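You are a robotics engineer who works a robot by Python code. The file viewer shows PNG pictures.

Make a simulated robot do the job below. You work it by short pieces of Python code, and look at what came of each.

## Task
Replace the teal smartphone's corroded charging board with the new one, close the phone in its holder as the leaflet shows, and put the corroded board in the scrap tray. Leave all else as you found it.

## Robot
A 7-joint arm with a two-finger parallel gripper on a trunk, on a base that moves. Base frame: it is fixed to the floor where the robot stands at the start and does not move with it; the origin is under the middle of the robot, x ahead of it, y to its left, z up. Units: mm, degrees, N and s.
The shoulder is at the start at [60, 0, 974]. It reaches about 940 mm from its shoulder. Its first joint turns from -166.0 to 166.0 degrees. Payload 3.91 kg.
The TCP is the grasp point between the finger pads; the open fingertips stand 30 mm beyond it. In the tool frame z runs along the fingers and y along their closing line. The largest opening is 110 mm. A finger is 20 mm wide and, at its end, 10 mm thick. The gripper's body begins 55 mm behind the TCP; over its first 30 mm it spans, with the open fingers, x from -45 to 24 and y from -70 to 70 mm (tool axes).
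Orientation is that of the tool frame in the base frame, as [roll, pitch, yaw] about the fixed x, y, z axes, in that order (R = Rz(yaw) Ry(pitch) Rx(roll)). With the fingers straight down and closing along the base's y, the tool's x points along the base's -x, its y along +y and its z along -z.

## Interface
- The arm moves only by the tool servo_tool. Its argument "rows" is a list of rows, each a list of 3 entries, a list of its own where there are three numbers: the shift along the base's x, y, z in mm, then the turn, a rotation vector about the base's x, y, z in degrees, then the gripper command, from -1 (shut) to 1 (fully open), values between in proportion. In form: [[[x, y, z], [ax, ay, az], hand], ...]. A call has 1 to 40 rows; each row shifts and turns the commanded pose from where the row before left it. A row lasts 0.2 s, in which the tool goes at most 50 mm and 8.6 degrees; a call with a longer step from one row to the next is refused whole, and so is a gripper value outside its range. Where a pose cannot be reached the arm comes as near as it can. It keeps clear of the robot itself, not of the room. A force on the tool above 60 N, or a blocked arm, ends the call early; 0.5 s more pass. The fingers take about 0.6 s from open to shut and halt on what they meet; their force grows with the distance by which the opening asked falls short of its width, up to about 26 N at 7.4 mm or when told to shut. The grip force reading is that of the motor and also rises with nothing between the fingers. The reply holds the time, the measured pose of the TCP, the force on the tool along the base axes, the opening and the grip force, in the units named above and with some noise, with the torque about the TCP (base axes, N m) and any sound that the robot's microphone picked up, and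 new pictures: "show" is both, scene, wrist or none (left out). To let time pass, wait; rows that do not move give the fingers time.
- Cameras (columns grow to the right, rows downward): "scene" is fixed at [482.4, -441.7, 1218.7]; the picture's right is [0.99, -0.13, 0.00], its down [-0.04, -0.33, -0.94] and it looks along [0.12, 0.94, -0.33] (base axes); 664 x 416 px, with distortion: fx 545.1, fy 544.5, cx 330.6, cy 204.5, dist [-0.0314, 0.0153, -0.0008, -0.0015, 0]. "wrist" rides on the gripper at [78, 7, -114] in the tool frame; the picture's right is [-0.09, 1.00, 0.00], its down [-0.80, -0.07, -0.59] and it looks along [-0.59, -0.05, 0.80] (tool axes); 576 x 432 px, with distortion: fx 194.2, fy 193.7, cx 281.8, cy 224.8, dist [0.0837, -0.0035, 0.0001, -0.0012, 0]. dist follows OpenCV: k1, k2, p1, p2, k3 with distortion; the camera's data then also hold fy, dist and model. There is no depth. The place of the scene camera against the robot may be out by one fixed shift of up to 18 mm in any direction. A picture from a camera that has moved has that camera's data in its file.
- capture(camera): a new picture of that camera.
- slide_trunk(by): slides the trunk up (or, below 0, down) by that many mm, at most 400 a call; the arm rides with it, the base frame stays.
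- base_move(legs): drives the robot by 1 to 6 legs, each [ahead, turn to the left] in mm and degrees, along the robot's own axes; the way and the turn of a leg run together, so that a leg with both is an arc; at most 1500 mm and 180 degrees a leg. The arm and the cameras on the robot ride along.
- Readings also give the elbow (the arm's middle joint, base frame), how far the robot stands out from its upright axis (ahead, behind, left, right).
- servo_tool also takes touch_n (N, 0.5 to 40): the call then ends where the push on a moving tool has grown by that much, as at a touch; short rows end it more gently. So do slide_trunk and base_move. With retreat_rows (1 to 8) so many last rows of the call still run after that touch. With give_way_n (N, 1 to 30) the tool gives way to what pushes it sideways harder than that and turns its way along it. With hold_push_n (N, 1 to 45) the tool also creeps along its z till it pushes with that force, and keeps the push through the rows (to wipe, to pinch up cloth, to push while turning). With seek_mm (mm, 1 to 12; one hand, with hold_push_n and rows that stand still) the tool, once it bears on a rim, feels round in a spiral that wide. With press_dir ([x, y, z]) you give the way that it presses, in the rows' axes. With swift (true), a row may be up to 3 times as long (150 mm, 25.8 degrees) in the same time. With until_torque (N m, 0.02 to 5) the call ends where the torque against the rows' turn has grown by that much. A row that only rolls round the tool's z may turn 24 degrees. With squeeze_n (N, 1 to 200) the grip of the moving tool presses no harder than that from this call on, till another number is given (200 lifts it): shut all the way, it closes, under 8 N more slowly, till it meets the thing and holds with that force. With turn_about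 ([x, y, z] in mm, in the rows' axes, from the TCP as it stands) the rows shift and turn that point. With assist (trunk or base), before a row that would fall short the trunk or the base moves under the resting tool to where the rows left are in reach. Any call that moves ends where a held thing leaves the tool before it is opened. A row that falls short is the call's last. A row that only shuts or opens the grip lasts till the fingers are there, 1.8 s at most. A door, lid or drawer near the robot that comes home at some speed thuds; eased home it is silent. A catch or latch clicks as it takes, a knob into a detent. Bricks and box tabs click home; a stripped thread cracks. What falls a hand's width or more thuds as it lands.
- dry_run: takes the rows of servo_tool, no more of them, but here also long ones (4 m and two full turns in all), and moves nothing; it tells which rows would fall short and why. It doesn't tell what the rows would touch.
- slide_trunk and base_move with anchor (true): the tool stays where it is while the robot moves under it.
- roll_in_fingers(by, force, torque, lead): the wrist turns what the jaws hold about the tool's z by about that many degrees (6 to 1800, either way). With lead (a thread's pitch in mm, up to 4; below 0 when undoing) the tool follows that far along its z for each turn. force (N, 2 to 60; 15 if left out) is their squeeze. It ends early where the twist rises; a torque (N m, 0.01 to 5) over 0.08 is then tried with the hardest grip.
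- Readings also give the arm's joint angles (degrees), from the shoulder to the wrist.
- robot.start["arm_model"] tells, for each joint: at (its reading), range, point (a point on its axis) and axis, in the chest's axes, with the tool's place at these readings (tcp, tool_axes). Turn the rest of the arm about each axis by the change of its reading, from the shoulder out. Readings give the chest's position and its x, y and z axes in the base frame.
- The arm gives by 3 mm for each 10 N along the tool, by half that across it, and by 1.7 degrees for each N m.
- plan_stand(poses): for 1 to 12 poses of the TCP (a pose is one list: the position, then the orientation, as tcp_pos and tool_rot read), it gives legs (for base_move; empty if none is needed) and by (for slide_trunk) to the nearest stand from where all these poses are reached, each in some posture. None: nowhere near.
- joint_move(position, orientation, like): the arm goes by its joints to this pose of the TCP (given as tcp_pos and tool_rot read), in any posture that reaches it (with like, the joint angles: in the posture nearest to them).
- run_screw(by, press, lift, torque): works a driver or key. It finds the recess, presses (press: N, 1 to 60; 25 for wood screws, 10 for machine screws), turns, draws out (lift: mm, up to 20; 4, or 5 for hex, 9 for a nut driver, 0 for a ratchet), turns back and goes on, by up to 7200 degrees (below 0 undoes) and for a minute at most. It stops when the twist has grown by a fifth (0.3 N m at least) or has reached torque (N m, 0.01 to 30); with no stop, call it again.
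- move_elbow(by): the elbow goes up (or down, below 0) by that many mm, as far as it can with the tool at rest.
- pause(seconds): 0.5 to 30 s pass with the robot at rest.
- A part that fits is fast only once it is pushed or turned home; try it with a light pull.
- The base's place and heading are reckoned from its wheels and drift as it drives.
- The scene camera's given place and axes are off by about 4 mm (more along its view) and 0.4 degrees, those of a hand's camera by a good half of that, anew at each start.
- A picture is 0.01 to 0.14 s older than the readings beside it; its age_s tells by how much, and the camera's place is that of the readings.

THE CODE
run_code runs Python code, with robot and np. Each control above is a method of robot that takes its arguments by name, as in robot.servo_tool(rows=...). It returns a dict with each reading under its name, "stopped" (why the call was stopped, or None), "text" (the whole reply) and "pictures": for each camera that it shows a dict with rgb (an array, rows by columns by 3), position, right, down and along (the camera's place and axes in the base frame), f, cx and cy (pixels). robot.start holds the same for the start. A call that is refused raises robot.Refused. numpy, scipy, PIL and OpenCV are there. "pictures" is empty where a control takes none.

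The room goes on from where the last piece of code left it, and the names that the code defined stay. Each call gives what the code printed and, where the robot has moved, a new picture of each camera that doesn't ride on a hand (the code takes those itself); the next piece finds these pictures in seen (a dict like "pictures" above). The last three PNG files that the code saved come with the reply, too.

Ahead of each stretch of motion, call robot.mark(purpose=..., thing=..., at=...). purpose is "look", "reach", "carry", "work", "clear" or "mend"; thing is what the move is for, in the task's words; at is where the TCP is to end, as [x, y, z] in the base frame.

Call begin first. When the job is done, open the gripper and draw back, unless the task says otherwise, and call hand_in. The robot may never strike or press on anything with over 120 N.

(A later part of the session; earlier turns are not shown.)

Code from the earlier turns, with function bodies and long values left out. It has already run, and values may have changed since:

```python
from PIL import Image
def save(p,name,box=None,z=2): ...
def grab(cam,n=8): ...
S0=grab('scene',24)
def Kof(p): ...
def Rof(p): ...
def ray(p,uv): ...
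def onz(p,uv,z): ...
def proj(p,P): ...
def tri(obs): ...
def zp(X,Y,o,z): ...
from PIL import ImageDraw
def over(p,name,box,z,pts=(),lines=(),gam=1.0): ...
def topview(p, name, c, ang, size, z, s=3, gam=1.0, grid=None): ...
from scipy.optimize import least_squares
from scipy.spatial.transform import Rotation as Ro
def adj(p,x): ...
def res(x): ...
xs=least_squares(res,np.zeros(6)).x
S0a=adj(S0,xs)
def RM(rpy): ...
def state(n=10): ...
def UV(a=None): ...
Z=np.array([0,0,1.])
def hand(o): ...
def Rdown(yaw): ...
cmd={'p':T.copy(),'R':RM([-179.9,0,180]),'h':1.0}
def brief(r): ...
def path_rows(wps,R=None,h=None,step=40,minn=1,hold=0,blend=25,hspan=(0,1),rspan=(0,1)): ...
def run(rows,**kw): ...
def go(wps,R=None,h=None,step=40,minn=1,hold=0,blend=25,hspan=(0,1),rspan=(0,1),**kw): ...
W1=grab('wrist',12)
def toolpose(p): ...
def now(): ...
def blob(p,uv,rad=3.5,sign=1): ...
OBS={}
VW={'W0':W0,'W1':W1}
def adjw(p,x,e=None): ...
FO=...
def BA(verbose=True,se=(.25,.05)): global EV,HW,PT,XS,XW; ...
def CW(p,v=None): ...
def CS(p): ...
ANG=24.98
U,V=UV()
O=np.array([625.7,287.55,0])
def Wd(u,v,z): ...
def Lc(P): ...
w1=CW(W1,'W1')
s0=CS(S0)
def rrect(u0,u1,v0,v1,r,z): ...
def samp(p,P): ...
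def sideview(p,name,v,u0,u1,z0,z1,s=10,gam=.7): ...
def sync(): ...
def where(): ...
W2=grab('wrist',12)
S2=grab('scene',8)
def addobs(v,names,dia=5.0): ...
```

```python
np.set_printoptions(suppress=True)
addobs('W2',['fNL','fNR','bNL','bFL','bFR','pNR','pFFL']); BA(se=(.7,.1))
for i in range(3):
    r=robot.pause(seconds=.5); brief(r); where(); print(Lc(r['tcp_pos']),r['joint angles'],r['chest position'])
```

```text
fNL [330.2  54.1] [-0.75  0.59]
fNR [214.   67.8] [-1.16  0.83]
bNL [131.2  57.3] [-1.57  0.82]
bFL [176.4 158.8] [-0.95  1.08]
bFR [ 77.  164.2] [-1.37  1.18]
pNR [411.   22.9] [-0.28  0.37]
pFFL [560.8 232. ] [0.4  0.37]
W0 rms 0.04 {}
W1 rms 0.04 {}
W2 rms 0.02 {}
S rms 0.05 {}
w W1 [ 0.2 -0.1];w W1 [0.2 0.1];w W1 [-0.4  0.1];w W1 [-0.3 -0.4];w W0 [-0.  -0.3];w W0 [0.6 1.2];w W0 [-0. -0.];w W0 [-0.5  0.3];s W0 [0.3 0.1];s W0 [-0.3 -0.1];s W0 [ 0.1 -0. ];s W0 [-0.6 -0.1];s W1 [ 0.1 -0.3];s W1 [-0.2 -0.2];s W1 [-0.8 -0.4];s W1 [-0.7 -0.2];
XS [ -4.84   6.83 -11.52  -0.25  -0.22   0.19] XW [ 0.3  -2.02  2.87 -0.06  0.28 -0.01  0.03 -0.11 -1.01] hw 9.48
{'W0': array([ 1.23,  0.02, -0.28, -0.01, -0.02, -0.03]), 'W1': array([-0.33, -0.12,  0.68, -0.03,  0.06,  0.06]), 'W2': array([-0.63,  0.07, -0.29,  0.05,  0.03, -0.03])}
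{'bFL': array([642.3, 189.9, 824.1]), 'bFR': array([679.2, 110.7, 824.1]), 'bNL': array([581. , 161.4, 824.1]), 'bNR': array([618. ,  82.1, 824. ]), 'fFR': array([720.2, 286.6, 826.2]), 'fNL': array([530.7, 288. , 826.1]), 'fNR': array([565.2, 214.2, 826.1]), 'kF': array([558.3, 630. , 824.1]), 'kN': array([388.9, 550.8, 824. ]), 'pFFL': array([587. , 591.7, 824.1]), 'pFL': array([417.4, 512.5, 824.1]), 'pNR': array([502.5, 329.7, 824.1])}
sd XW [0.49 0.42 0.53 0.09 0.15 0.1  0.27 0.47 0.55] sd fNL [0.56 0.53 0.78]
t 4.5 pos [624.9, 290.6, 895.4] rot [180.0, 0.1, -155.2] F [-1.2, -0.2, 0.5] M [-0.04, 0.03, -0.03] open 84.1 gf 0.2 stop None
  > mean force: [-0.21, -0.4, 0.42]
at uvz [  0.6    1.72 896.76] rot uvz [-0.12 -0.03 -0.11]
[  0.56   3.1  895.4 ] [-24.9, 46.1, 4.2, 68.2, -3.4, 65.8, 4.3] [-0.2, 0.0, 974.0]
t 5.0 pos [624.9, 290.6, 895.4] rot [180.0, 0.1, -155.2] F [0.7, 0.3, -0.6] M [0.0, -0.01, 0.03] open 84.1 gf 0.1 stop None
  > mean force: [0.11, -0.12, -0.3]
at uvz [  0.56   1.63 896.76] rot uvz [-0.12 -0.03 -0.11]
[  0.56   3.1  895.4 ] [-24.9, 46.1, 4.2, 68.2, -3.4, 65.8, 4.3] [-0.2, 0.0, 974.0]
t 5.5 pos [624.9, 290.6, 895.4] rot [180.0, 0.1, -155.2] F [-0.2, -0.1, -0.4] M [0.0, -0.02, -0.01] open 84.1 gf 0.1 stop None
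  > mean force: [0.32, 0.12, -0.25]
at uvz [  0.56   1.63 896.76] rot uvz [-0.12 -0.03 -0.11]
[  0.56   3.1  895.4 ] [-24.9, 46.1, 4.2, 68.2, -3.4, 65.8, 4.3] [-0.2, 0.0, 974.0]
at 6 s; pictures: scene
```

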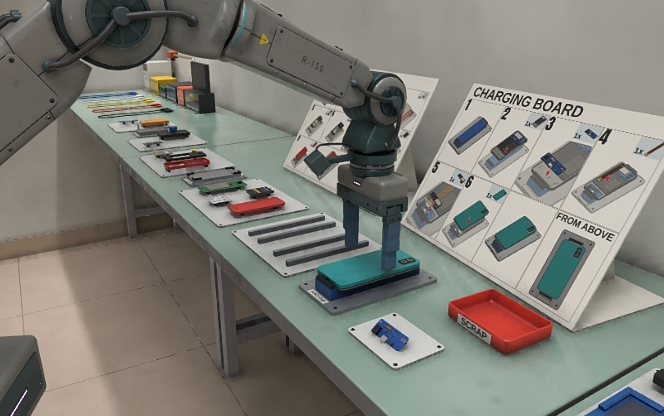

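```python
DIST=[('fNL','fNR',82),('fNR','fFR',172),('bNL','bNR',88),('bFL','bFR',88),('bNL','bFL',68),('bNR','bFR',68),('pFL','pFFL',188)]
def BA(verbose=True,se=(.8,.08),sdist=.1):
    global XS,XW,PT,EV,HW
    names=sorted({k for _,k in OBS if sum(1 for (_,n) in OBS if n==k)>1}); views=list(VW)
    P0=[tri([((S0a if v=='S' else VW[v]),uv) for (v,n),uv in OBS.items() if n==k])[0] for k in names]
    x0=np.r_[xs,np.zeros(9),9.5,np.zeros(6*len(views)),np.ravel(P0)]
    def un(x): return x[:6],x[6:15],x[15],dict(zip(views,x[16:16+6*len(views)].reshape(-1,6))),dict(zip(names,x[16+6*len(views):].reshape(-1,3)))
    def f(x,show=False):
        a,b,hw,E,P=un(x); C={v:adjw(VW[v],b,E[v]) for v in views}; C['S']=adj(S0,a); r=[]
        for v in C:
            ks=[k for k in names if (v,k) in OBS]
            if not ks: continue
            e=proj(C[v],[P[k] for k in ks])-np.array([OBS[v,k] for k in ks]); r.append(e.ravel()/.1)
            if show: print(v,'rms',e.std().round(2),{k:tuple(q.round(2)) for k,q in zip(ks,e) if abs(q).max()>.3})
        for c,v,sx,y,uv,sg in FO:
            tp,R=toolpose(VW[v]); tp=tp+E[v][:3]; R=Ro.from_rotvec(np.radians(E[v][3:])).as_matrix()@R
            e=proj(C['S'] if c=='s' else C[v],tp+R@[sx*hw,y,30])[0]-uv; r.append(e/sg)
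            if show: print(c,v,e.round(1),end=';')
        for g in (['pFL','pNR','pFFL','bNL','bFL','bFR','bNR','kN','kF','pFR'],['fNL','fNR','fFR','fFL']):
            z=np.array([P[k][2] for k in g if k in P]); r.append((z-z.mean())/.1)
        r.append([(np.linalg.norm(P[i]-P[j])-d)/sdist for i,j,d in DIST])
        r+=[a[:3]/10,a[3:]/.3,b[:3]/2,b[3:6]/.2,b[6:]/np.array([.3,.7,.7]),[(hw-9.5)/1]]+[E[v]/np.repeat(se,3) for v in views]
        return np.concatenate(r)
    sol=least_squares(f,x0,loss='soft_l1',f_scale=2); XS,XW,HW,EV,PT=un(sol.x)
    if verbose:
        f(sol.x,True); print('\nXS',XS.round(2),'XW',XW.round(2),'hw',round(HW,2)); print({k:v.round(2) for k,v in EV.items()}); print({k:Lc(v) for k,v in PT.items()})
BA()
for v in VW: print(v,Lc(toolpose(VW[v])[0]+EV[v][:3]))
tp,R=toolpose(W2);tp=tp+EV['W2'][:3]
def fingers(tp,R,o): return [np.array([tp+R@[x,s*y,z] for x,y,z in[(9.5,o/2,15),(9.5,o/2,30),(-9.5,o/2,30),(-9.5,o/2+10,30),(9.5,o/2+10,30),(9.5,o/2,30)]]) for s in(-1,1)]
over(CS(S2),'a.png',(330,215,420,285),14,lines=fingers(tp,R,84.1),gam=.7)
over(CW(W2,'W2'),'b.png',(200,170,380,240),8,lines=fingers(tp,R,84.1),gam=.7)
```

```text
W0 rms 0.03 {}
W1 rms 0.04 {}
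W2 rms 0.03 {}
S rms 0.05 {}
w W1 [ 0.2 -0.1];w W1 [0.3 0. ];w W1 [-0.5  0. ];w W1 [-0.4 -0.4];w W0 [ 0.1 -0.3];w W0 [0.6 1.2];w W0 [-0.1 -0. ];w W0 [-0.6  0.3];s W0 [0.5 0.1];s W0 [-0.1 -0.1];s W0 [ 0.2 -0. ];s W0 [-0.5 -0.1];s W1 [ 0.  -0.6];s W1 [-0.3 -0.4];s W1 [-1.1 -0.9];s W1 [-1.  -0.6];
XS [ -5.05   3.62 -10.53  -0.26  -0.21   0.18] XW [ 0.2  -2.05  2.76 -0.04  0.38 -0.   -0.04 -0.25 -1.22] hw 9.48
{'W0': array([ 0.47,  0.  , -0.16,  0.01, -0.01, -0.02]), 'W1': array([-0.04, -0.09,  0.78, -0.05,  0.04,  0.06]), 'W2': array([-0.4 ,  0.06, -0.51,  0.05,  0.02, -0.04])}
{'bFL': array([-25.87, -96.12, 823.22]), 'bFR': array([ -25.87, -184.08,  823.18]), 'bNL': array([-93.85, -96.09, 823.16]), 'bNR': array([ -93.85, -184.1 ,  823.19]), 'fFR': array([ 86.18, -41.12, 825.17]), 'fNL': array([-85.88,  40.68, 825.15]), 'fNR': array([-85.83, -41.26, 825.17]), 'kF': array([ 84.28, 339.93, 823.2 ]), 'kN': array([-103.57,  339.73,  823.15]), 'pFFL': array([ 94.18, 292.91, 823.18]), 'pFL': array([-93.82, 292.88, 823.23]), 'pNR': array([-93.86,  90.61, 823.19])}
W0 [-300.78  160.27 1062.94]
W1 [ -1.    -3.66 976.14]
W2 [  0.13   1.86 896.15]
at 6 s; pictures: a.png, b.png
```

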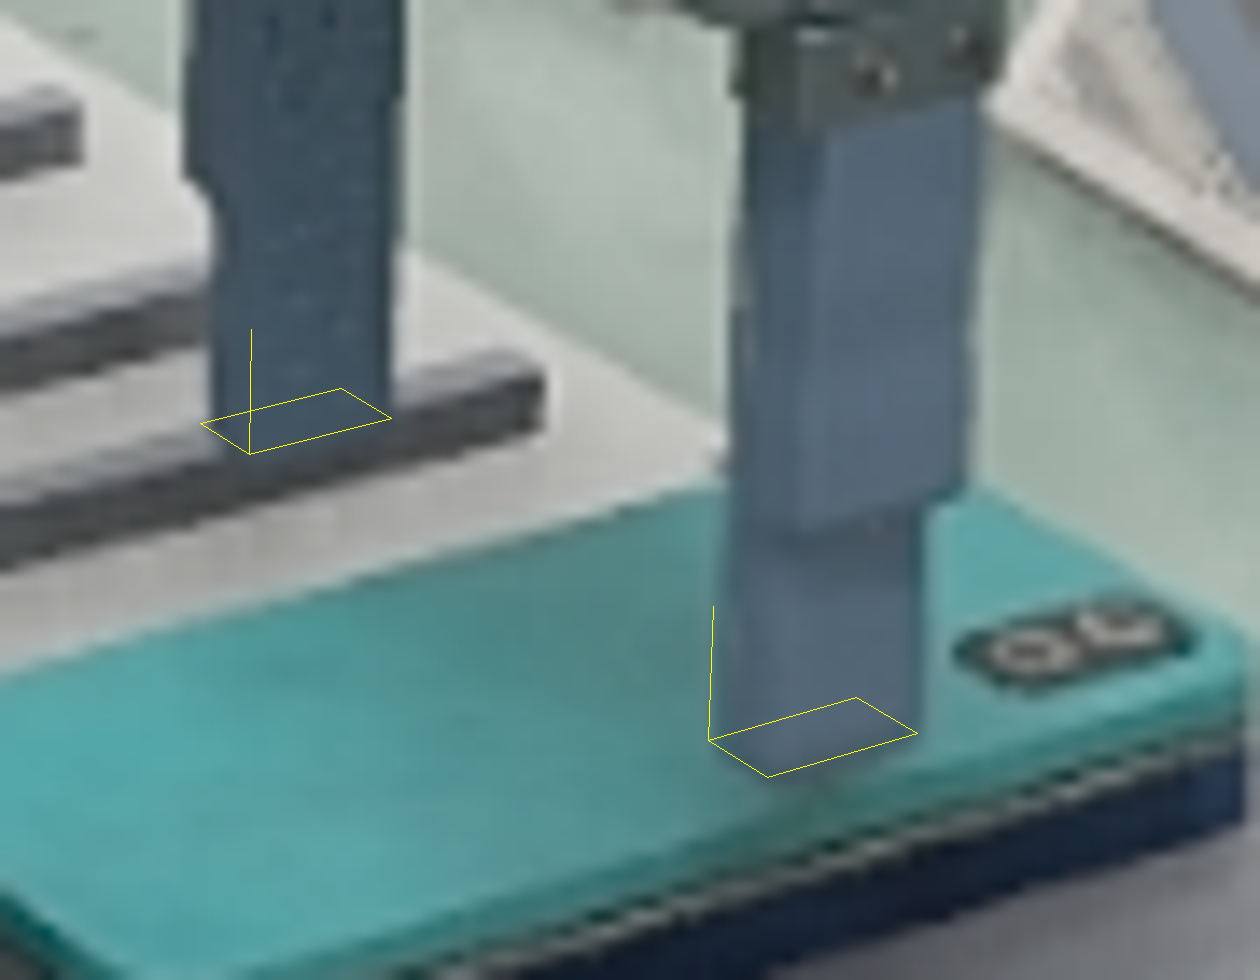

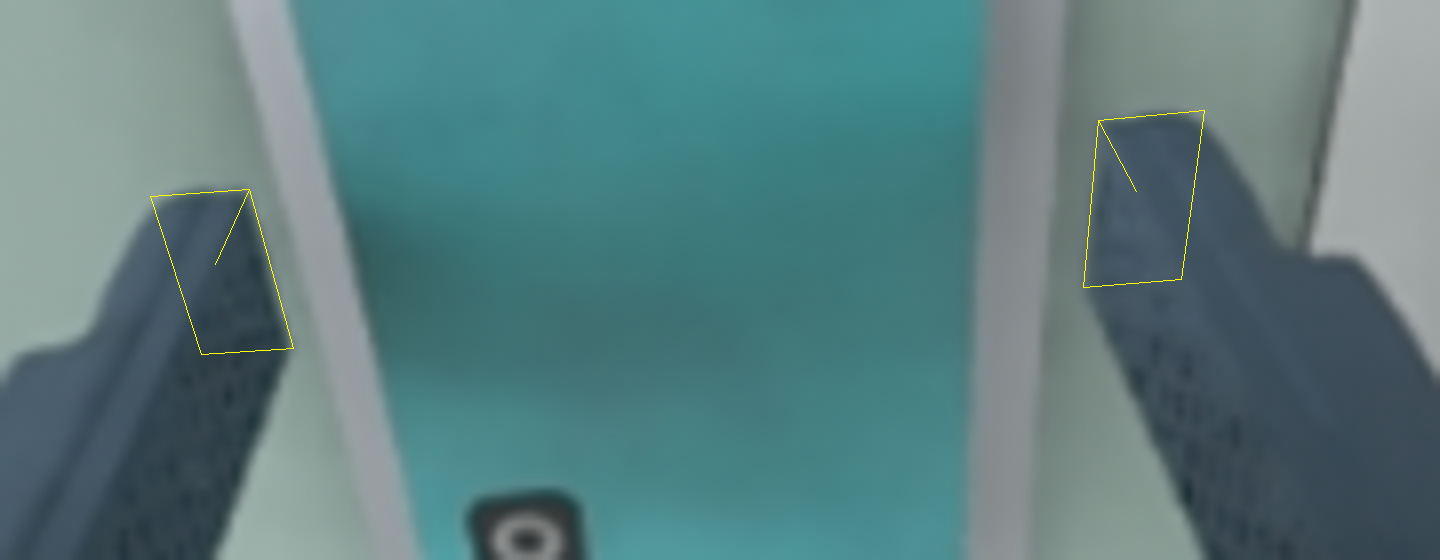

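```python
O=(PT['fNL']+PT['fFR'])/2;O[2]=0; ANG=25.0;U,V=UV()
PT['fFL']=PT['fFR']+PT['fNL']-PT['fNR']; PT['pFR']=PT['pNR']+PT['pFFL']-PT['pFL']
def loc(names=None,n=10,verbose=True):
    w=grab('wrist',n); e=np.zeros(6); obs={}
    for it in range(2):
        c=adjw(w,XW,e); obs={}
        for k in (names or PT):
            if (PT[k]-c['position'])@c['along']<20: continue
            uv=proj(c,PT[k])[0]
            if not(8<uv[0]<568 and 8<uv[1]<245): continue
            rad=max(np.linalg.norm(proj(c,PT[k]+d*2.5)[0]-uv) for d in(U,V,(U+V)*.707,(U-V)*.707))*1.25+1
            with np.errstate(all='ignore'): b=blob(w,uv,rad)
            if not np.linalg.norm(b-uv)<(3.5,1)[it]: continue
            X=onz(c,b,PT[k][2]); a=np.linspace(0,6.28,16)[:,None]; ring=samp(c,X+4*(np.cos(a)*U+np.sin(a)*V)).mean(1); cen=samp(c,X+1*(np.cos(a)*U+np.sin(a)*V)).mean()
            if ring.min()-cen<12 or ring.max()-ring.min()>.8*(ring.mean()-cen): continue
            obs[k]=b
        if not obs: break
        f=lambda e:np.r_[((proj(adjw(w,XW,e),[PT[k] for k in obs])-np.array(list(obs.values())))/.1).ravel(),e[:3]/1.,e[3:]/.07]
        e=least_squares(f,e,loss='soft_l1',f_scale=2).x
    c=adjw(w,XW,e); tp,R=toolpose(w); c['tp']=tp+e[:3]; c['R']=Ro.from_rotvec(np.radians(e[3:])).as_matrix()@R; c['raw']=w; c['obs']=obs;c['e']=e
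    rv=(Ro.from_matrix(c['R'])*Rdown(ANG).inv()).as_rotvec(degrees=True)
    if verbose: print('TRUE uvz',Lc(c['tp']),'rot',np.round([rv@U,rv@V,rv[2]],2),'e',e.round(2),list(obs),'rms',(f(e)[:-6].std()*.1).round(2) if obs else None)
    return c
def tsync(c): cmd['p']=c['tp'].copy(); cmd['R']=Ro.from_matrix(c['R'])
c=loc(); tsync(c)
r=go([Wd(0,0,878.6)],Rdown(ANG),step=8,hold=1); c=loc(); print(Lc(r['tcp_pos']))
S=CS(grab('scene',6))
over(S,'a.png',(330,225,420,295),14,lines=fingers(c['tp'],c['R'],84.1),gam=.7)
```

```text
TRUE uvz [  0.09   2.07 896.37] rot [-0.05 -0.02 -0.16] e [-0.38  0.06 -0.38  0.05  0.04 -0.04] ['bFL', 'bFR', 'bNL', 'fNL', 'fNR', 'pFFL', 'pNR', 'fFL'] rms 0.08
cmd [625.93 287.42 878.6 ] [ 180.    0. -155.]
t 6.5 pos [624.9, 287.6, 875.9] rot [180.0, 0.0, -155.2] F [0.7, -0.1, -0.1] M [-0.01, 0.01, -0.01] open 84.1 gf 0.1 stop None
  > joints allow a turn about the tool's z of: [190.0, -200.0]
TRUE uvz [ -0.01  -0.28 876.6 ] rot [-0.05 -0.01 -0.16] e [ 0.06  0.34  0.74 -0.07 -0.08 -0.04] ['bFL', 'bFR', 'bNL', 'fNL', 'fNR', 'pNR'] rms 0.06
[ -0.86   0.6  875.9 ]
at 6 s; pictures: scene, a.png
```

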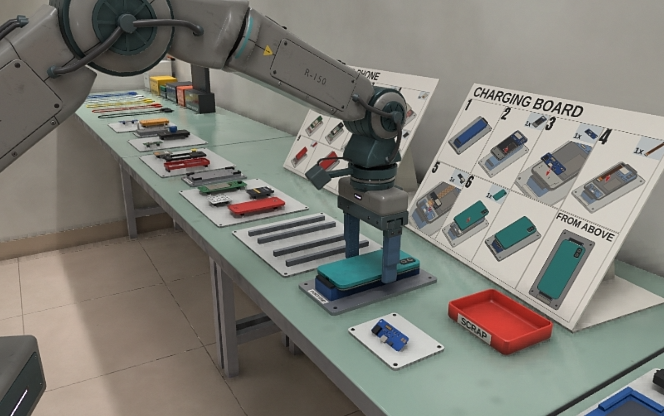

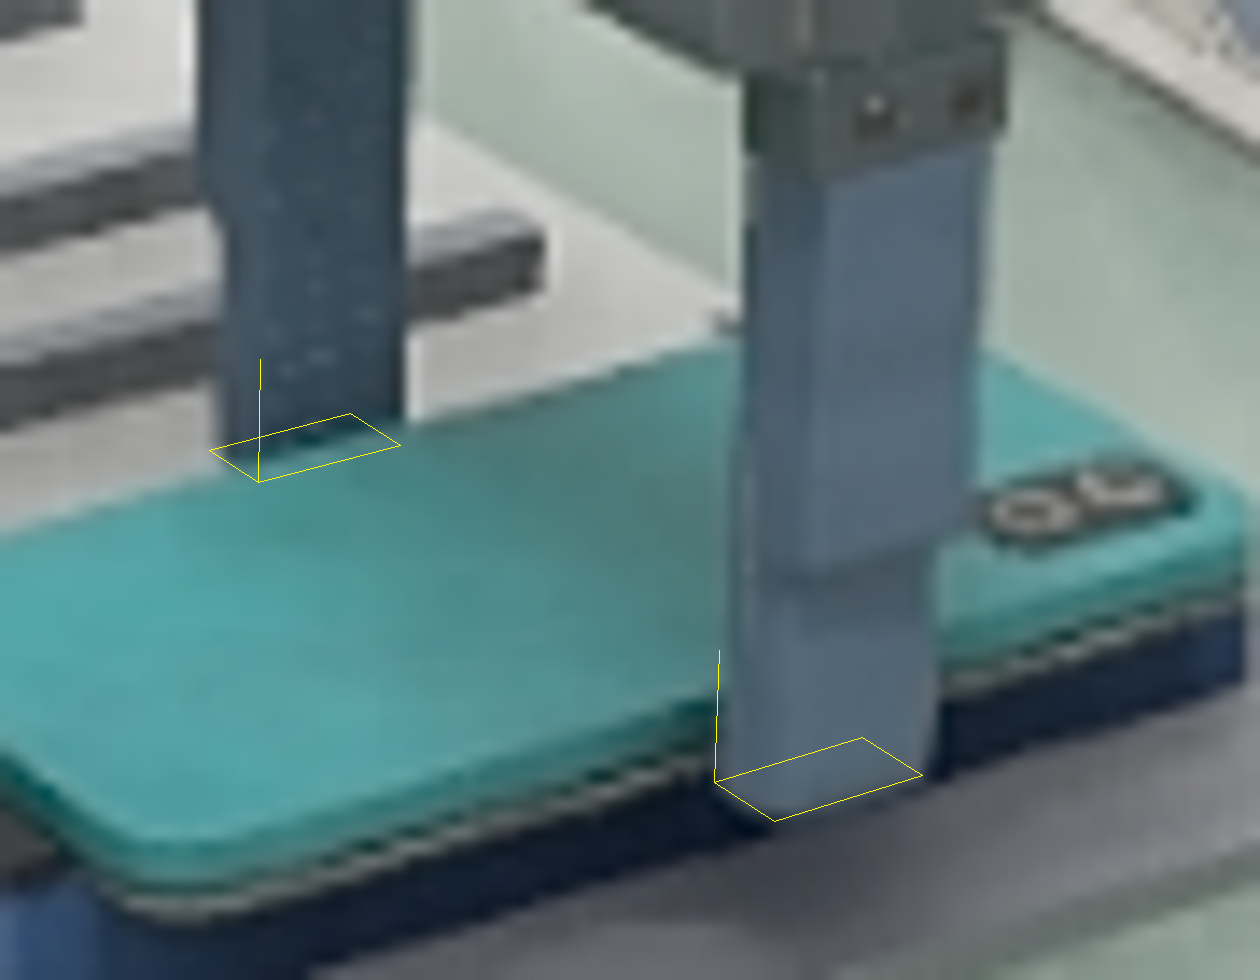

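```python
tsync(c)
r=go([Wd(0,0,878.7)],h=hand(77),step=8,minn=2,hold=1); c=loc(); print(Lc(r['tcp_pos']))
```

```text
cmd [625.93 287.42 878.7 ] [-179.95    0.01 -155.16]
t 7.2 pos [626.9, 287.6, 878.4] rot [180.0, 0.1, -155.2] F [-0.2, 0.2, -0.4] M [-0.01, -0.02, -0.04] open 76.8 gf 0.2 stop None
  > joints allow a turn about the tool's z of: [190.0, -200.0]
TRUE uvz [  0.46  -1.3  878.66] rot [-0.08  0.03 -0.16] e [-0.67 -1.48  1.37 -0.07 -0.   -0.03] ['bFL', 'bFR', 'bNL', 'fNL', 'fNR', 'pNR'] rms 0.05
[  0.96  -0.24 878.4 ]
at 7 s; pictures: scene
```

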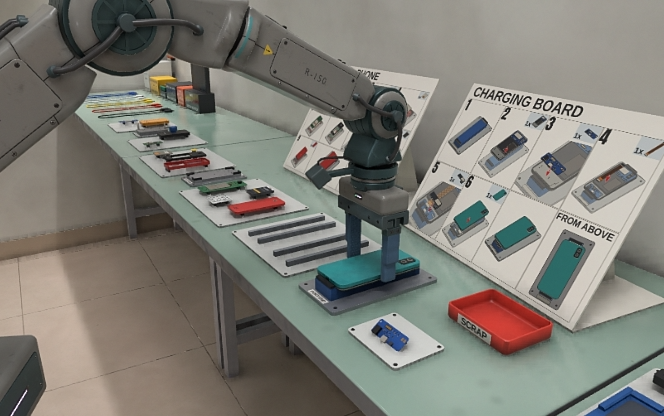

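```python
r=run([[list(.7*V),[0,0,0],-1]]+[[[0,0,0],[0,0,0],-1]]*3); c=loc(); print(Lc(r['tcp_pos'])); Cgrip=c
over(c,'a.png',(160,30,400,260),5,lines=[rrect(-73.5,73.5,-35.5,35.5,9,852.6)])
```

```text
cmd [625.64 288.05 878.7 ] [-179.95    0.01 -155.16]
t 8.5 pos [626.6, 287.9, 878.7] rot [179.9, 0.1, -155.1] F [0.3, 2.4, 0.6] M [-0.01, -0.02, -0.07] open 70.3 gf 25.8 stop None
  > mean force: [1.02, 2.48, 0.67]
  > joints allow a turn about the tool's z of: [190.0, -200.0]
TRUE uvz [  0.39  -0.11 878.57] rot [ 0.08 -0.02 -0.14] e [-0.1  -0.91 -0.14  0.02 -0.   -0.02] ['bFL', 'bFR', 'bNL', 'fNL', 'fNR', 'pNR'] rms 0.04
[  0.81   0.16 878.7 ]
at 9 s; pictures: scene, a.png
```

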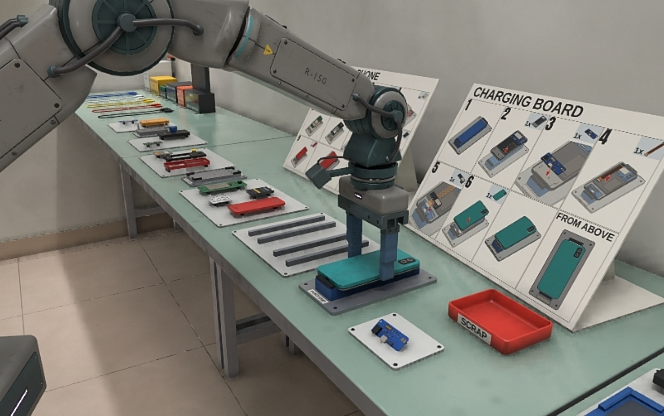

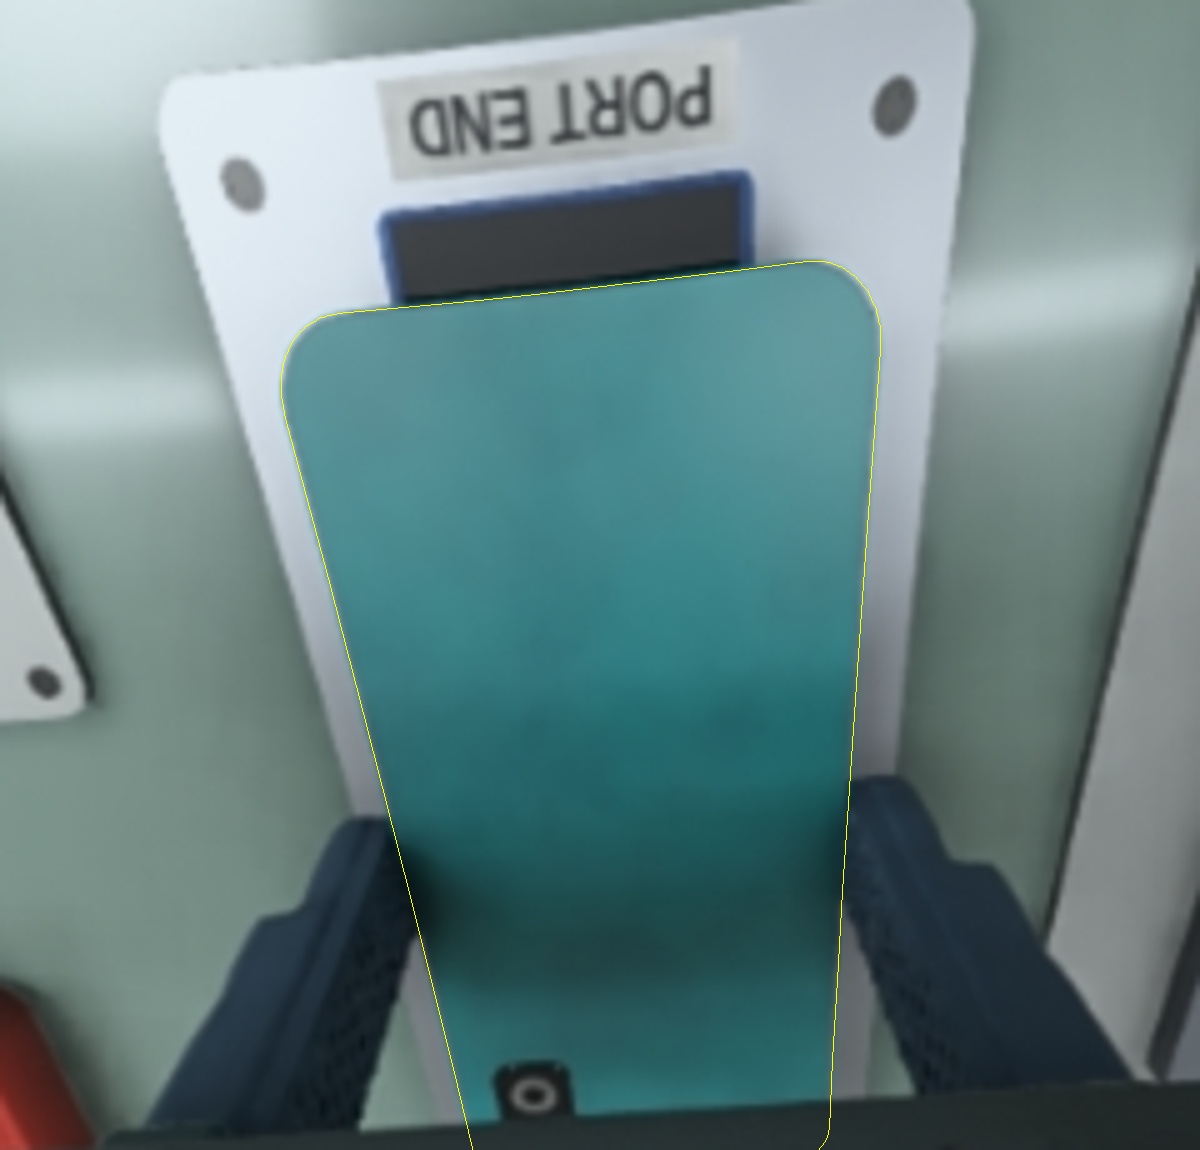

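```python
robot.mark(purpose='work',thing='back cover',at=list(Wd(0,0,892)))
tsync(c)
r=go([c['tp']+[0,0,14]],step=2.5); c=loc(); print(Lc(r['tcp_pos']))
over(c,'a.png',(160,30,400,260),4)
S=CS(grab('scene',6)); over(S,'b.png',(295,215,445,320),9,gam=.7)
```

```text
cmd [626.33 287.48 892.57] [ 179.92    0.02 -155.14]
t 10.6 pos [624.4, 286.8, 892.0] rot [179.9, 0.0, -155.2] F [0.3, -1.0, -1.0] M [0.03, 0.0, -0.01] open 70.3 gf 26.1 stop None
  > joints allow a turn about the tool's z of: [190.0, -200.0]
  > heard: pop
TRUE uvz [ -1.02  -0.21 893.27] rot [ 0.13  0.09 -0.16] e [-0.15 -0.39  2.54 -0.01 -0.04  0.  ] ['bFL', 'bFR', 'bNL', 'fNL', 'fNR', 'pFFL', 'pNR'] rms 0.04
[ -1.65   0.09 892.  ]
at 11 s; pictures: scene, a.png, b.png
```

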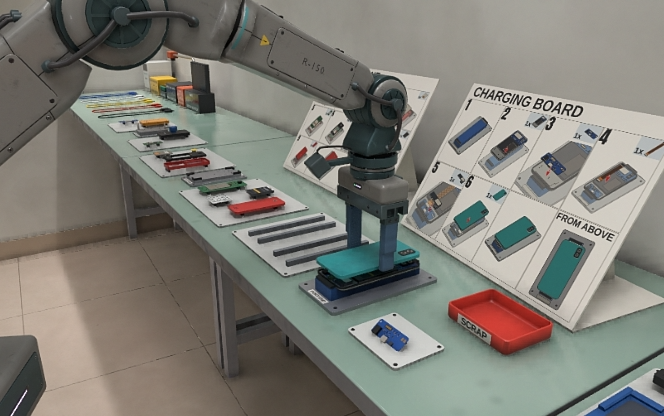

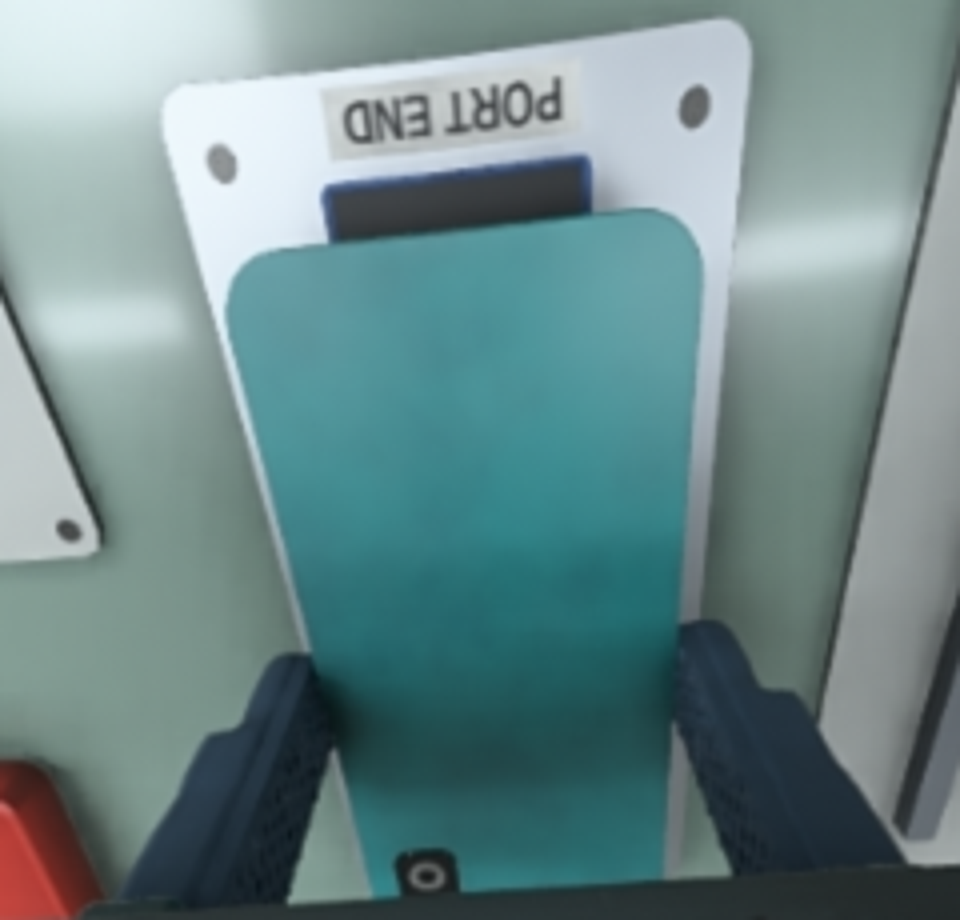

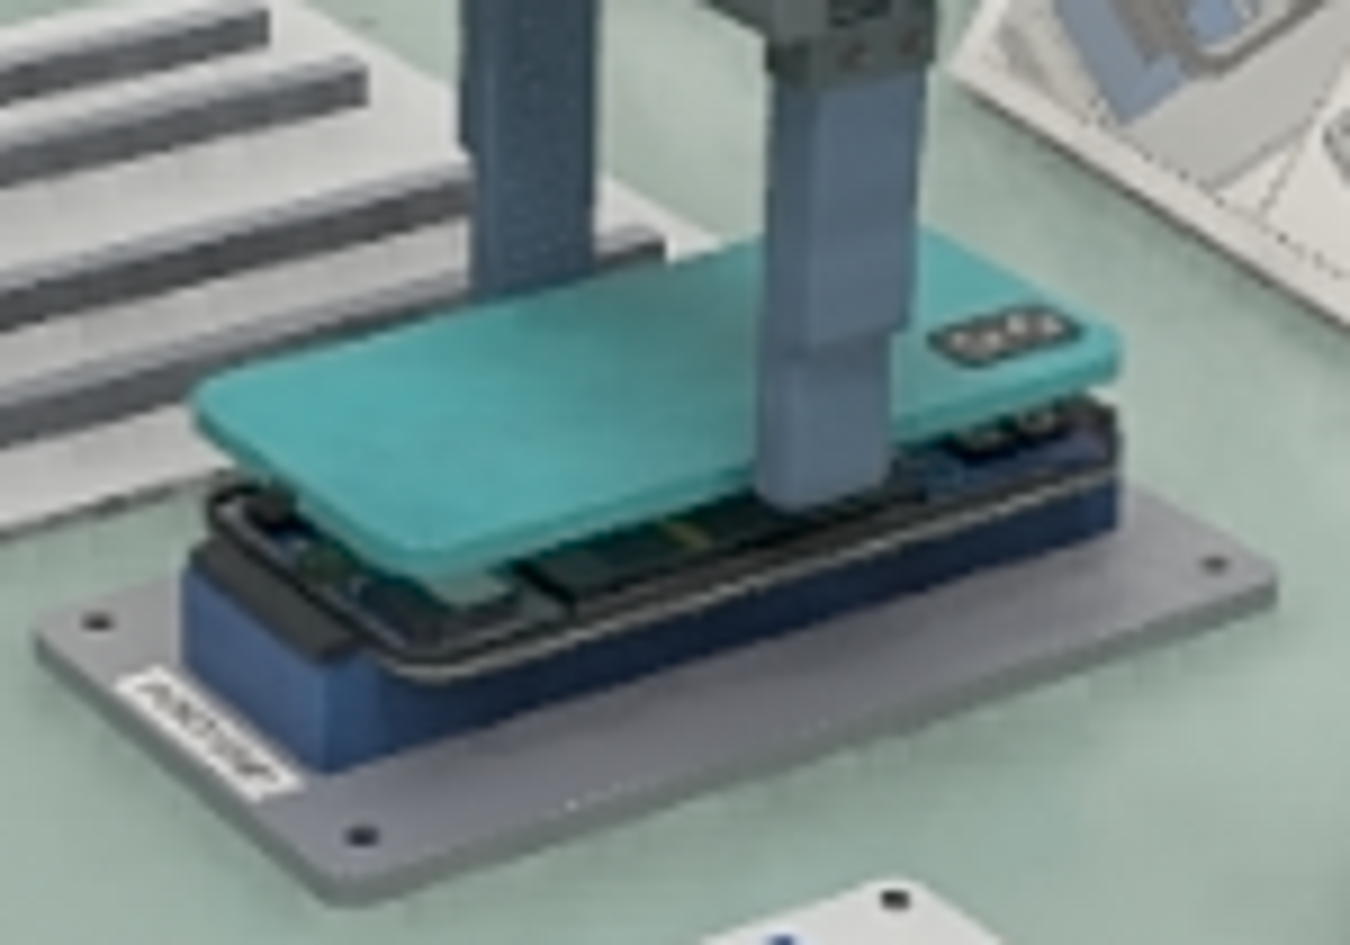

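```python
robot.mark(purpose='carry',thing='back cover',at=list(Wd(0,136,864)))
tsync(c)
r=go([Wd(0,0,905),Wd(0,136,905),Wd(0,136,870)],Rdown(ANG),step=30,blend=30); c=loc(); print(Lc(r['tcp_pos']))
tsync(c)
r=go([c['tp']+[0,0,861.5-c['tp'][2]]],step=1.5,touch_n=3); c=loc(); print(Lc(r['tcp_pos'])); C3=c
over(c,'a.png',(0,0,576,290),2.6)
S3=CS(grab('scene',12)); over(S3,'b.png',(295,215,445,320),9,gam=.6)
```

```text
cmd [568.45 410.67 870.  ] [ 180.    0. -155.]
t 12.6 pos [565.1, 412.2, 866.2] rot [179.9, -0.1, -154.7] F [-0.5, -0.2, 0.4] M [-0.04, -0.02, 0.0] open 70.3 gf 26.1 stop None
  > joints allow a turn about the tool's z of: [180.0, -210.0]
TRUE uvz [ -1.97 137.2  866.61] rot [0.04 0.16 0.4 ] e [ 0.34 -0.88  0.43 -0.    0.    0.05] ['fNL', 'pNR'] rms 0.02
[ -2.4 138.8 866.2]
cmd [566.16 410.93 861.5 ] [ 179.96   -0.16 -154.6 ]
t 13.9 pos [567.0, 411.5, 863.4] rot [179.9, -0.1, -154.7] F [-0.1, 0.0, -0.8] M [-0.01, -0.03, -0.02] open 70.3 gf 26.6 stop None
  > joints allow a turn about the tool's z of: [180.0, -210.0]
TRUE uvz [ -0.22 135.86 864.01] rot [0.09 0.06 0.39] e [ 0.04 -0.9   0.4  -0.    0.01  0.06] ['fNL', 'pNR'] rms 0.03
[ -0.97 137.36 863.4 ]
at 14 s; pictures: scene, a.png, b.png
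```

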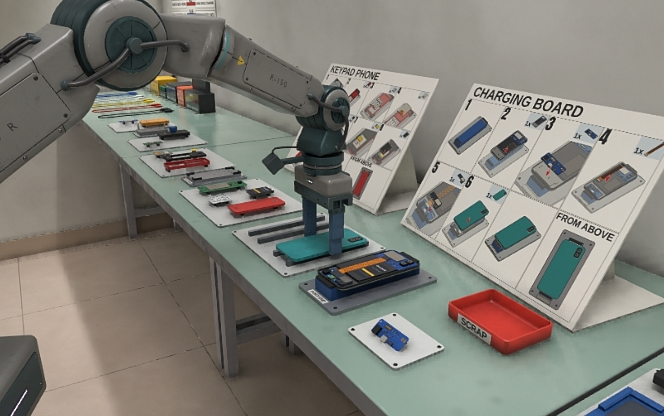

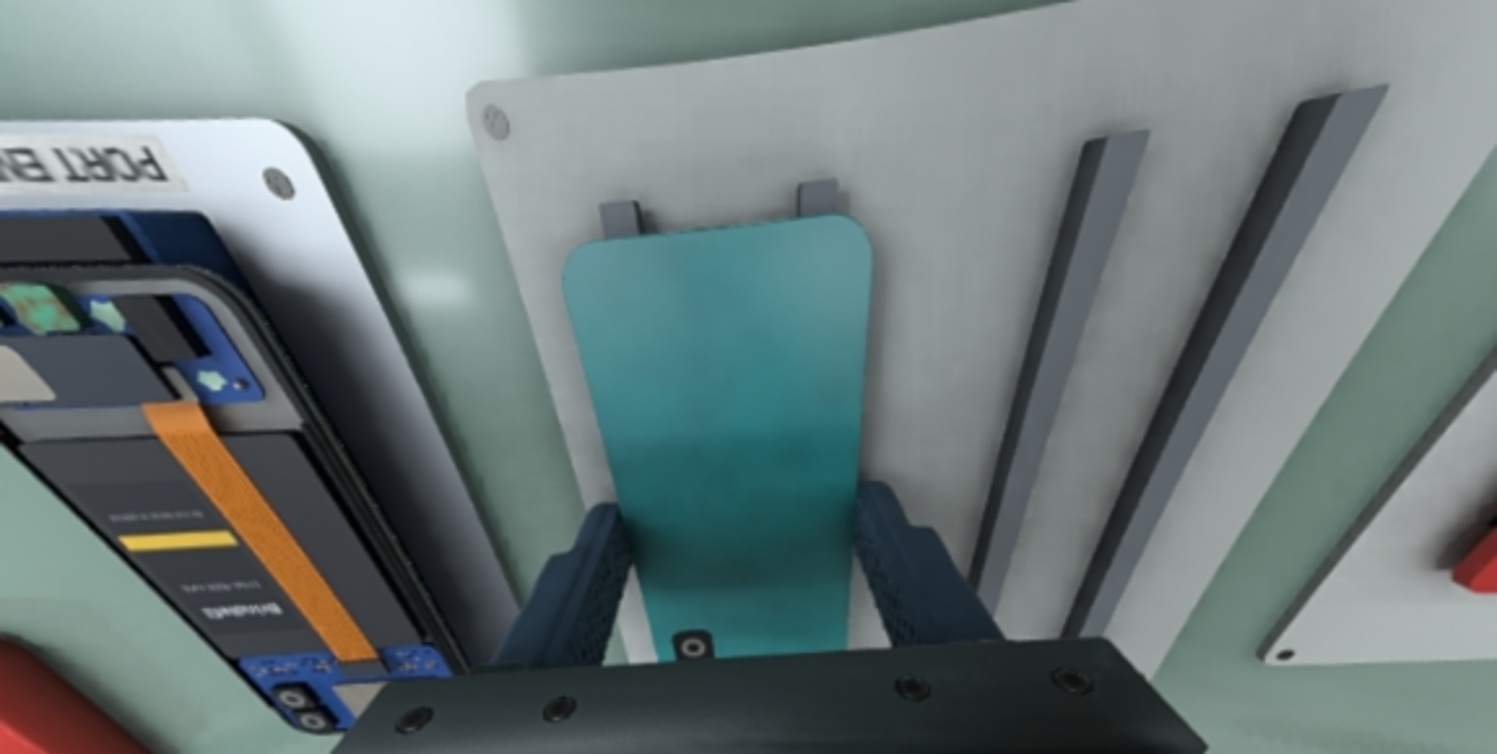

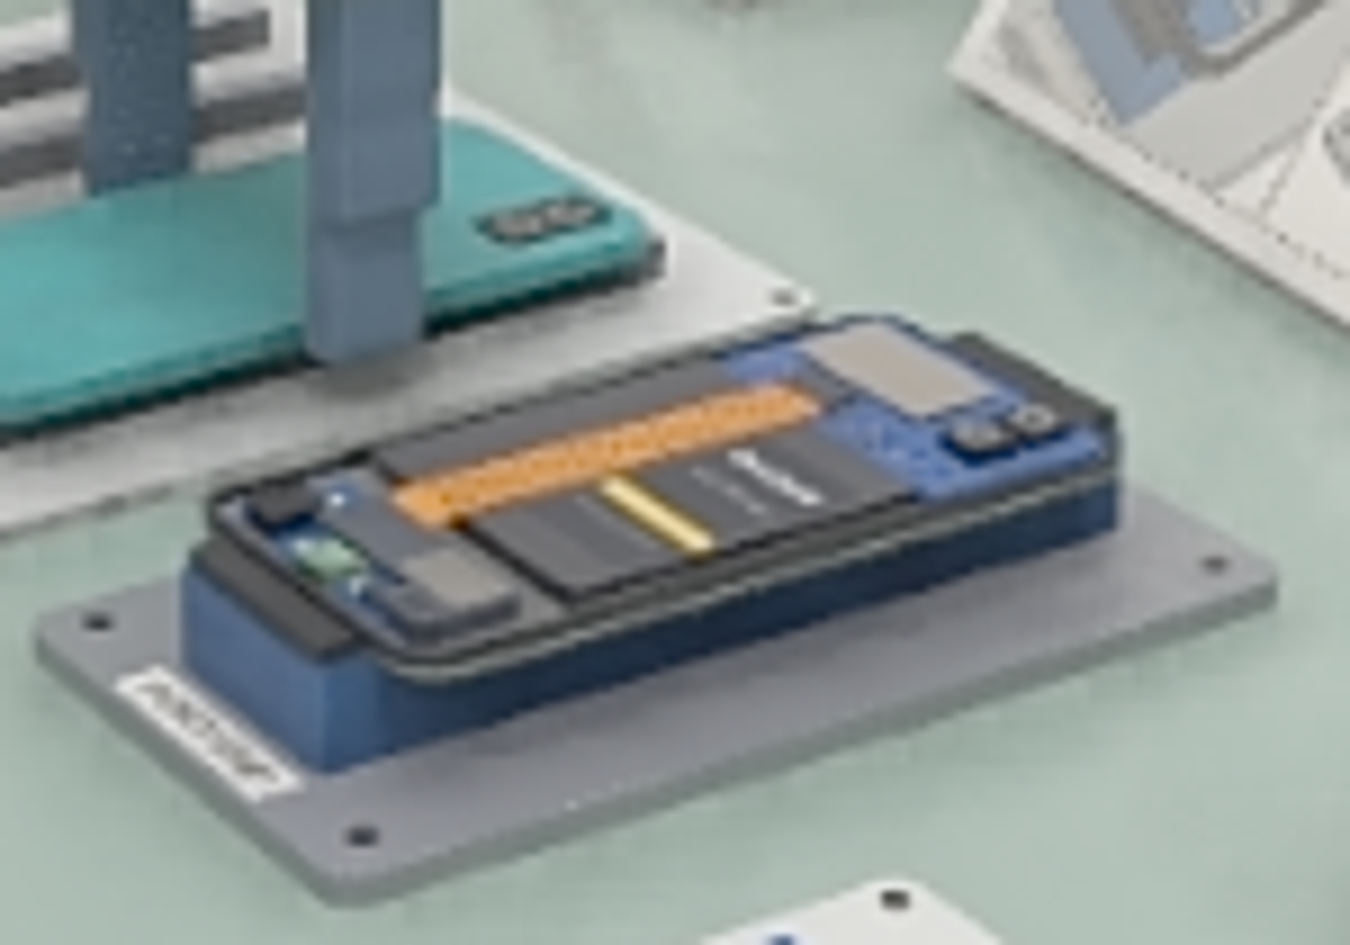

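```python
tsync(c)
r=go([c['tp']+[0,0,-3]],step=.8,touch_n=2.5); c=loc(); print(Lc(r['tcp_pos'])); C4=c
topview(c,'a.png',Wd(-10,0,0),ANG,(90,150),850.5,8,grid=10,gam=.7)
topview(S3,'b.png',Wd(-10,0,0),ANG,(90,150),850.5,8,grid=10,gam=.6)
```

```text
cmd [568.31 410.45 861.01] [ 179.91   -0.06 -154.61]
t 15.4 pos [569.4, 412.4, 862.0] rot [179.9, 0.0, -154.6] F [-0.6, -0.4, 1.4] M [-0.02, 0.0, 0.01] open 70.3 gf 25.9 stop stopped in row 5: the force on the tool changed by as much as was asked; the commanded pose now lies on the row's line, as far along as the tool got
  > joints allow a turn about the tool's z of: [180.0, -210.0]
  > stopped in row 5: the force on the tool changed by as much as was asked; the commanded pose now lies on the row's line, as far along as the tool got
TRUE uvz [  1.35 135.61 862.04] rot [0.05 0.02 0.45] e [ 0.76 -0.92  0.17  0.01  0.01  0.11] ['fNL', 'pNR'] rms 0.05
[  1.59 137.17 862.  ]
at 15 s; pictures: scene, a.png, b.png
```

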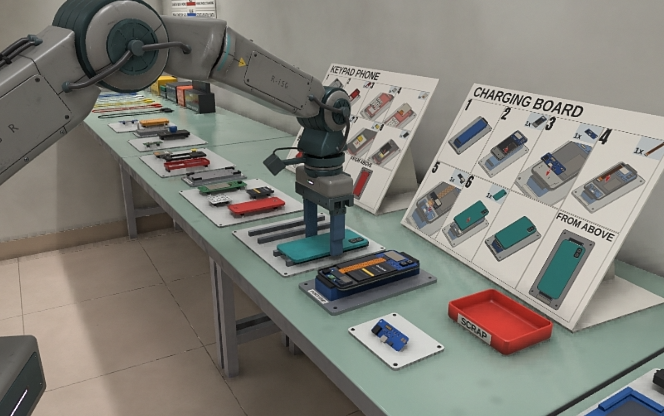

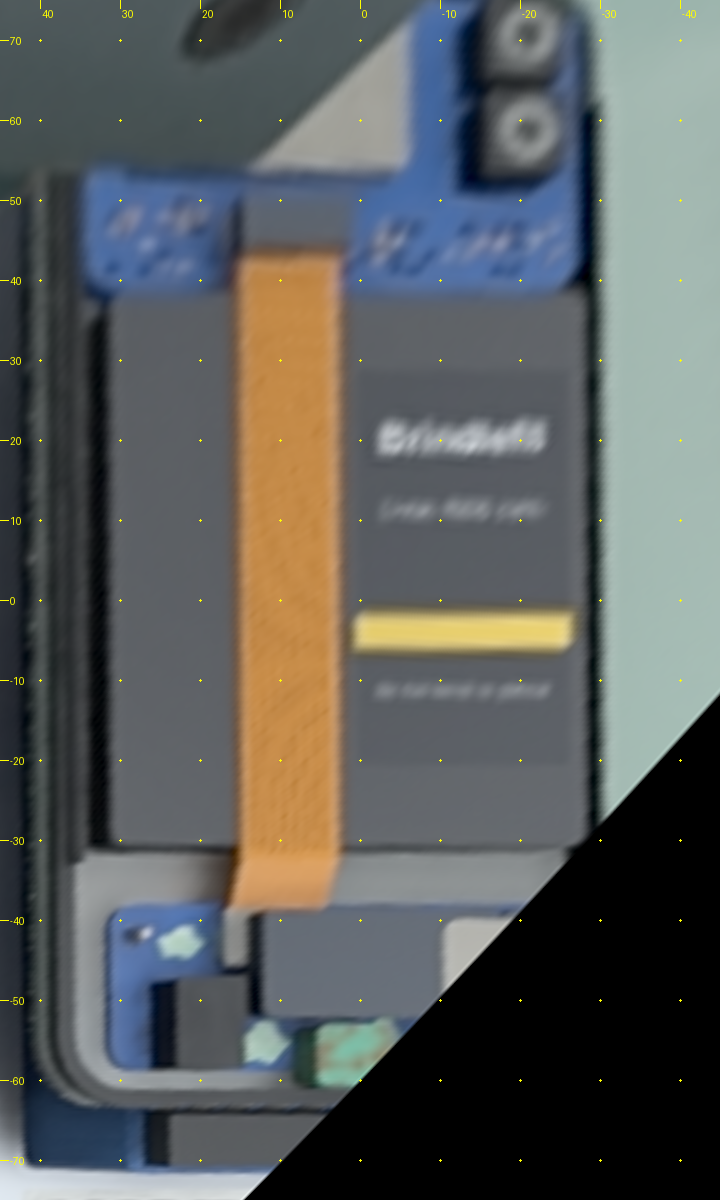

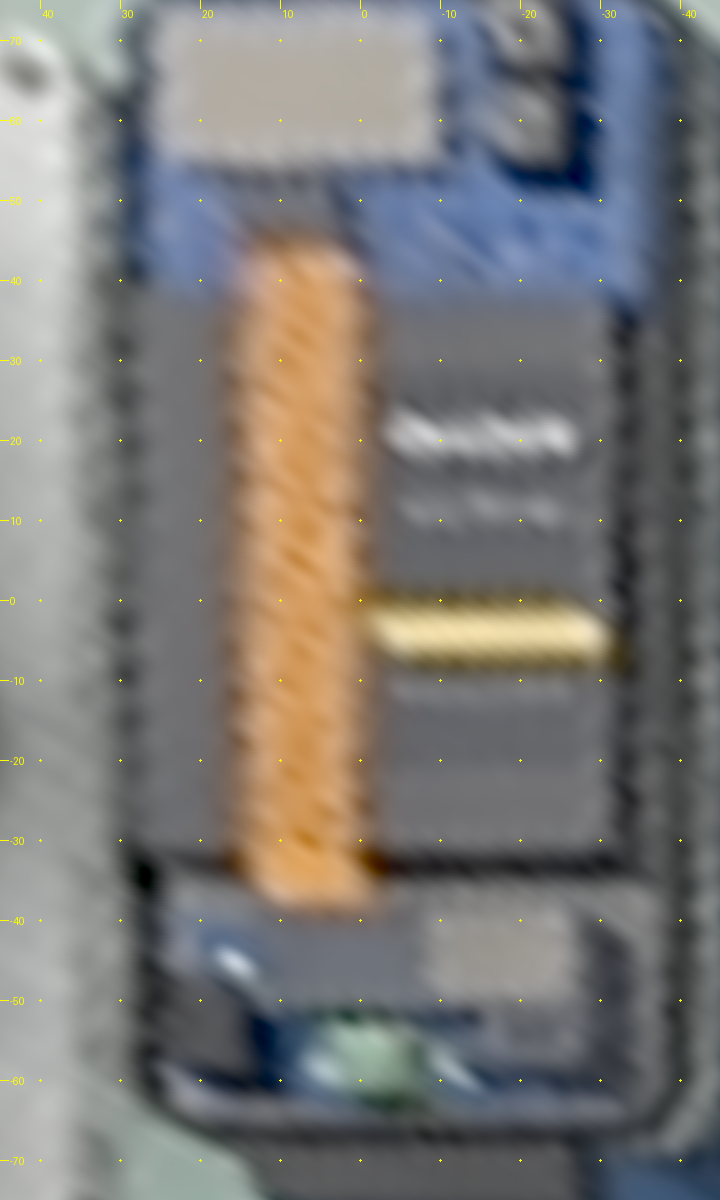

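```python
Ccover=c
robot.mark(purpose='clear',thing='back cover',at=list(Wd(1,136,900)))
tsync(c)
r=run([[[0,0,0],[0,0,0],hand(80)]])
robot.mark(purpose='reach',thing='loudspeaker module over the charging board',at=list(Wd(-52,-8,880)))
def path_rows(wps,R=None,h=None,step=40,minn=1,hold=0,blend=25,hspan=(0,1),rspan=(0,1)):
    P=[cmd['p']]+[np.array(w,float) for w in wps]
    pts=[P[0]]
    for i in range(1,len(P)-1):
        a,b,c=P[i-1],P[i],P[i+1]; la,lc=np.linalg.norm(b-a),np.linalg.norm(c-b)
        r=min(blend,la/2,lc/2); p0=b+(a-b)/la*r;p2=b+(c-b)/lc*r
        pts+=[(1-t)**2*p0+2*t*(1-t)*b+t*t*p2 for t in np.linspace(0,1,12)]
    pts.append(P[-1]); pts=np.array(pts); s=np.r_[0,np.cumsum(np.linalg.norm(np.diff(pts,axis=0),axis=1))]
    rv=np.zeros(3) if R is None else (R*cmd['R'].inv()).as_rotvec(degrees=True)
    big=s[-1]>12 or np.linalg.norm(rv)>5; k=1.7 if big else 1.
    n=int(max(minn,np.ceil(s[-1]/step*k),np.ceil(np.linalg.norm(rv)/8.3*k/(rspan[1]-rspan[0]))))
    t=np.linspace(0,1,n+1); e=(.5*(3*t*t-2*t**3)+.5*(10*t**3-15*t**4+6*t**5)) if big else t
    Q=np.c_[[np.interp(e*s[-1],s,pts[:,k]) for k in range(3)]].T
    er=np.clip((e-rspan[0])/(rspan[1]-rspan[0]),0,1)
    h=cmd['h'] if h is None else h
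    rows=[[[float(x) for x in Q[i+1]-Q[i]],[float(x) for x in rv*(er[i+1]-er[i])],float(h if e[i+1]>hspan[0] else cmd['h'])] for i in range(n)]
    rows+=[[[0,0,0],[0,0,0],float(h)]]*hold
    return rows
r=go([Wd(1,136,902),Wd(-45,-6,900)],Rdown(ANG),hand(70),step=35,hspan=(.3,1)); c=loc(); print(Lc(r['tcp_pos'])); C5=c
over(c,'a.png',(190,140,380,260),7.5,gam=.7)
topview(c,'b.png',Wd(-50,0,0),ANG,(84,64),850.5,15,grid=5,gam=.7)
over(c,'c.png',(0,0,576,290),2.6)
```

```text
cmd [569.84 410.89 862.04] [ 179.95   -0.02 -154.55]
t 16.0 pos [568.5, 411.6, 861.9] rot [179.9, 0.0, -154.6] F [0.9, -0.5, 0.1] M [-0.01, 0.0, 0.01] open 80.4 gf 0.1 stop None
  > mean force: [0.09, -0.23, 0.45]
  > joints allow a turn about the tool's z of: [180.0, -210.0]
cmd [587.68 262.96 900.  ] [-180.    0. -155.]
t 18.2 pos [586.9, 264.6, 900.4] rot [179.9, 0.0, -155.2] F [0.3, -0.4, -0.7] M [-0.02, -0.01, -0.01] open 70.5 gf 0.2 stop None
  > joints allow a turn about the tool's z of: [200.0, -210.0]
TRUE uvz [-44.65  -4.99 900.03] rot [ 0.07 -0.04 -0.14] e [-0.29 -0.91  1.27 -0.08 -0.02  0.  ] ['bFL', 'bFR', 'bNL', 'bNR', 'fNL', 'fNR', 'pNR'] rms 0.07
[-45.02  -4.18 900.4 ]
at 18 s; pictures: scene, a.png, b.png, c.png
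```

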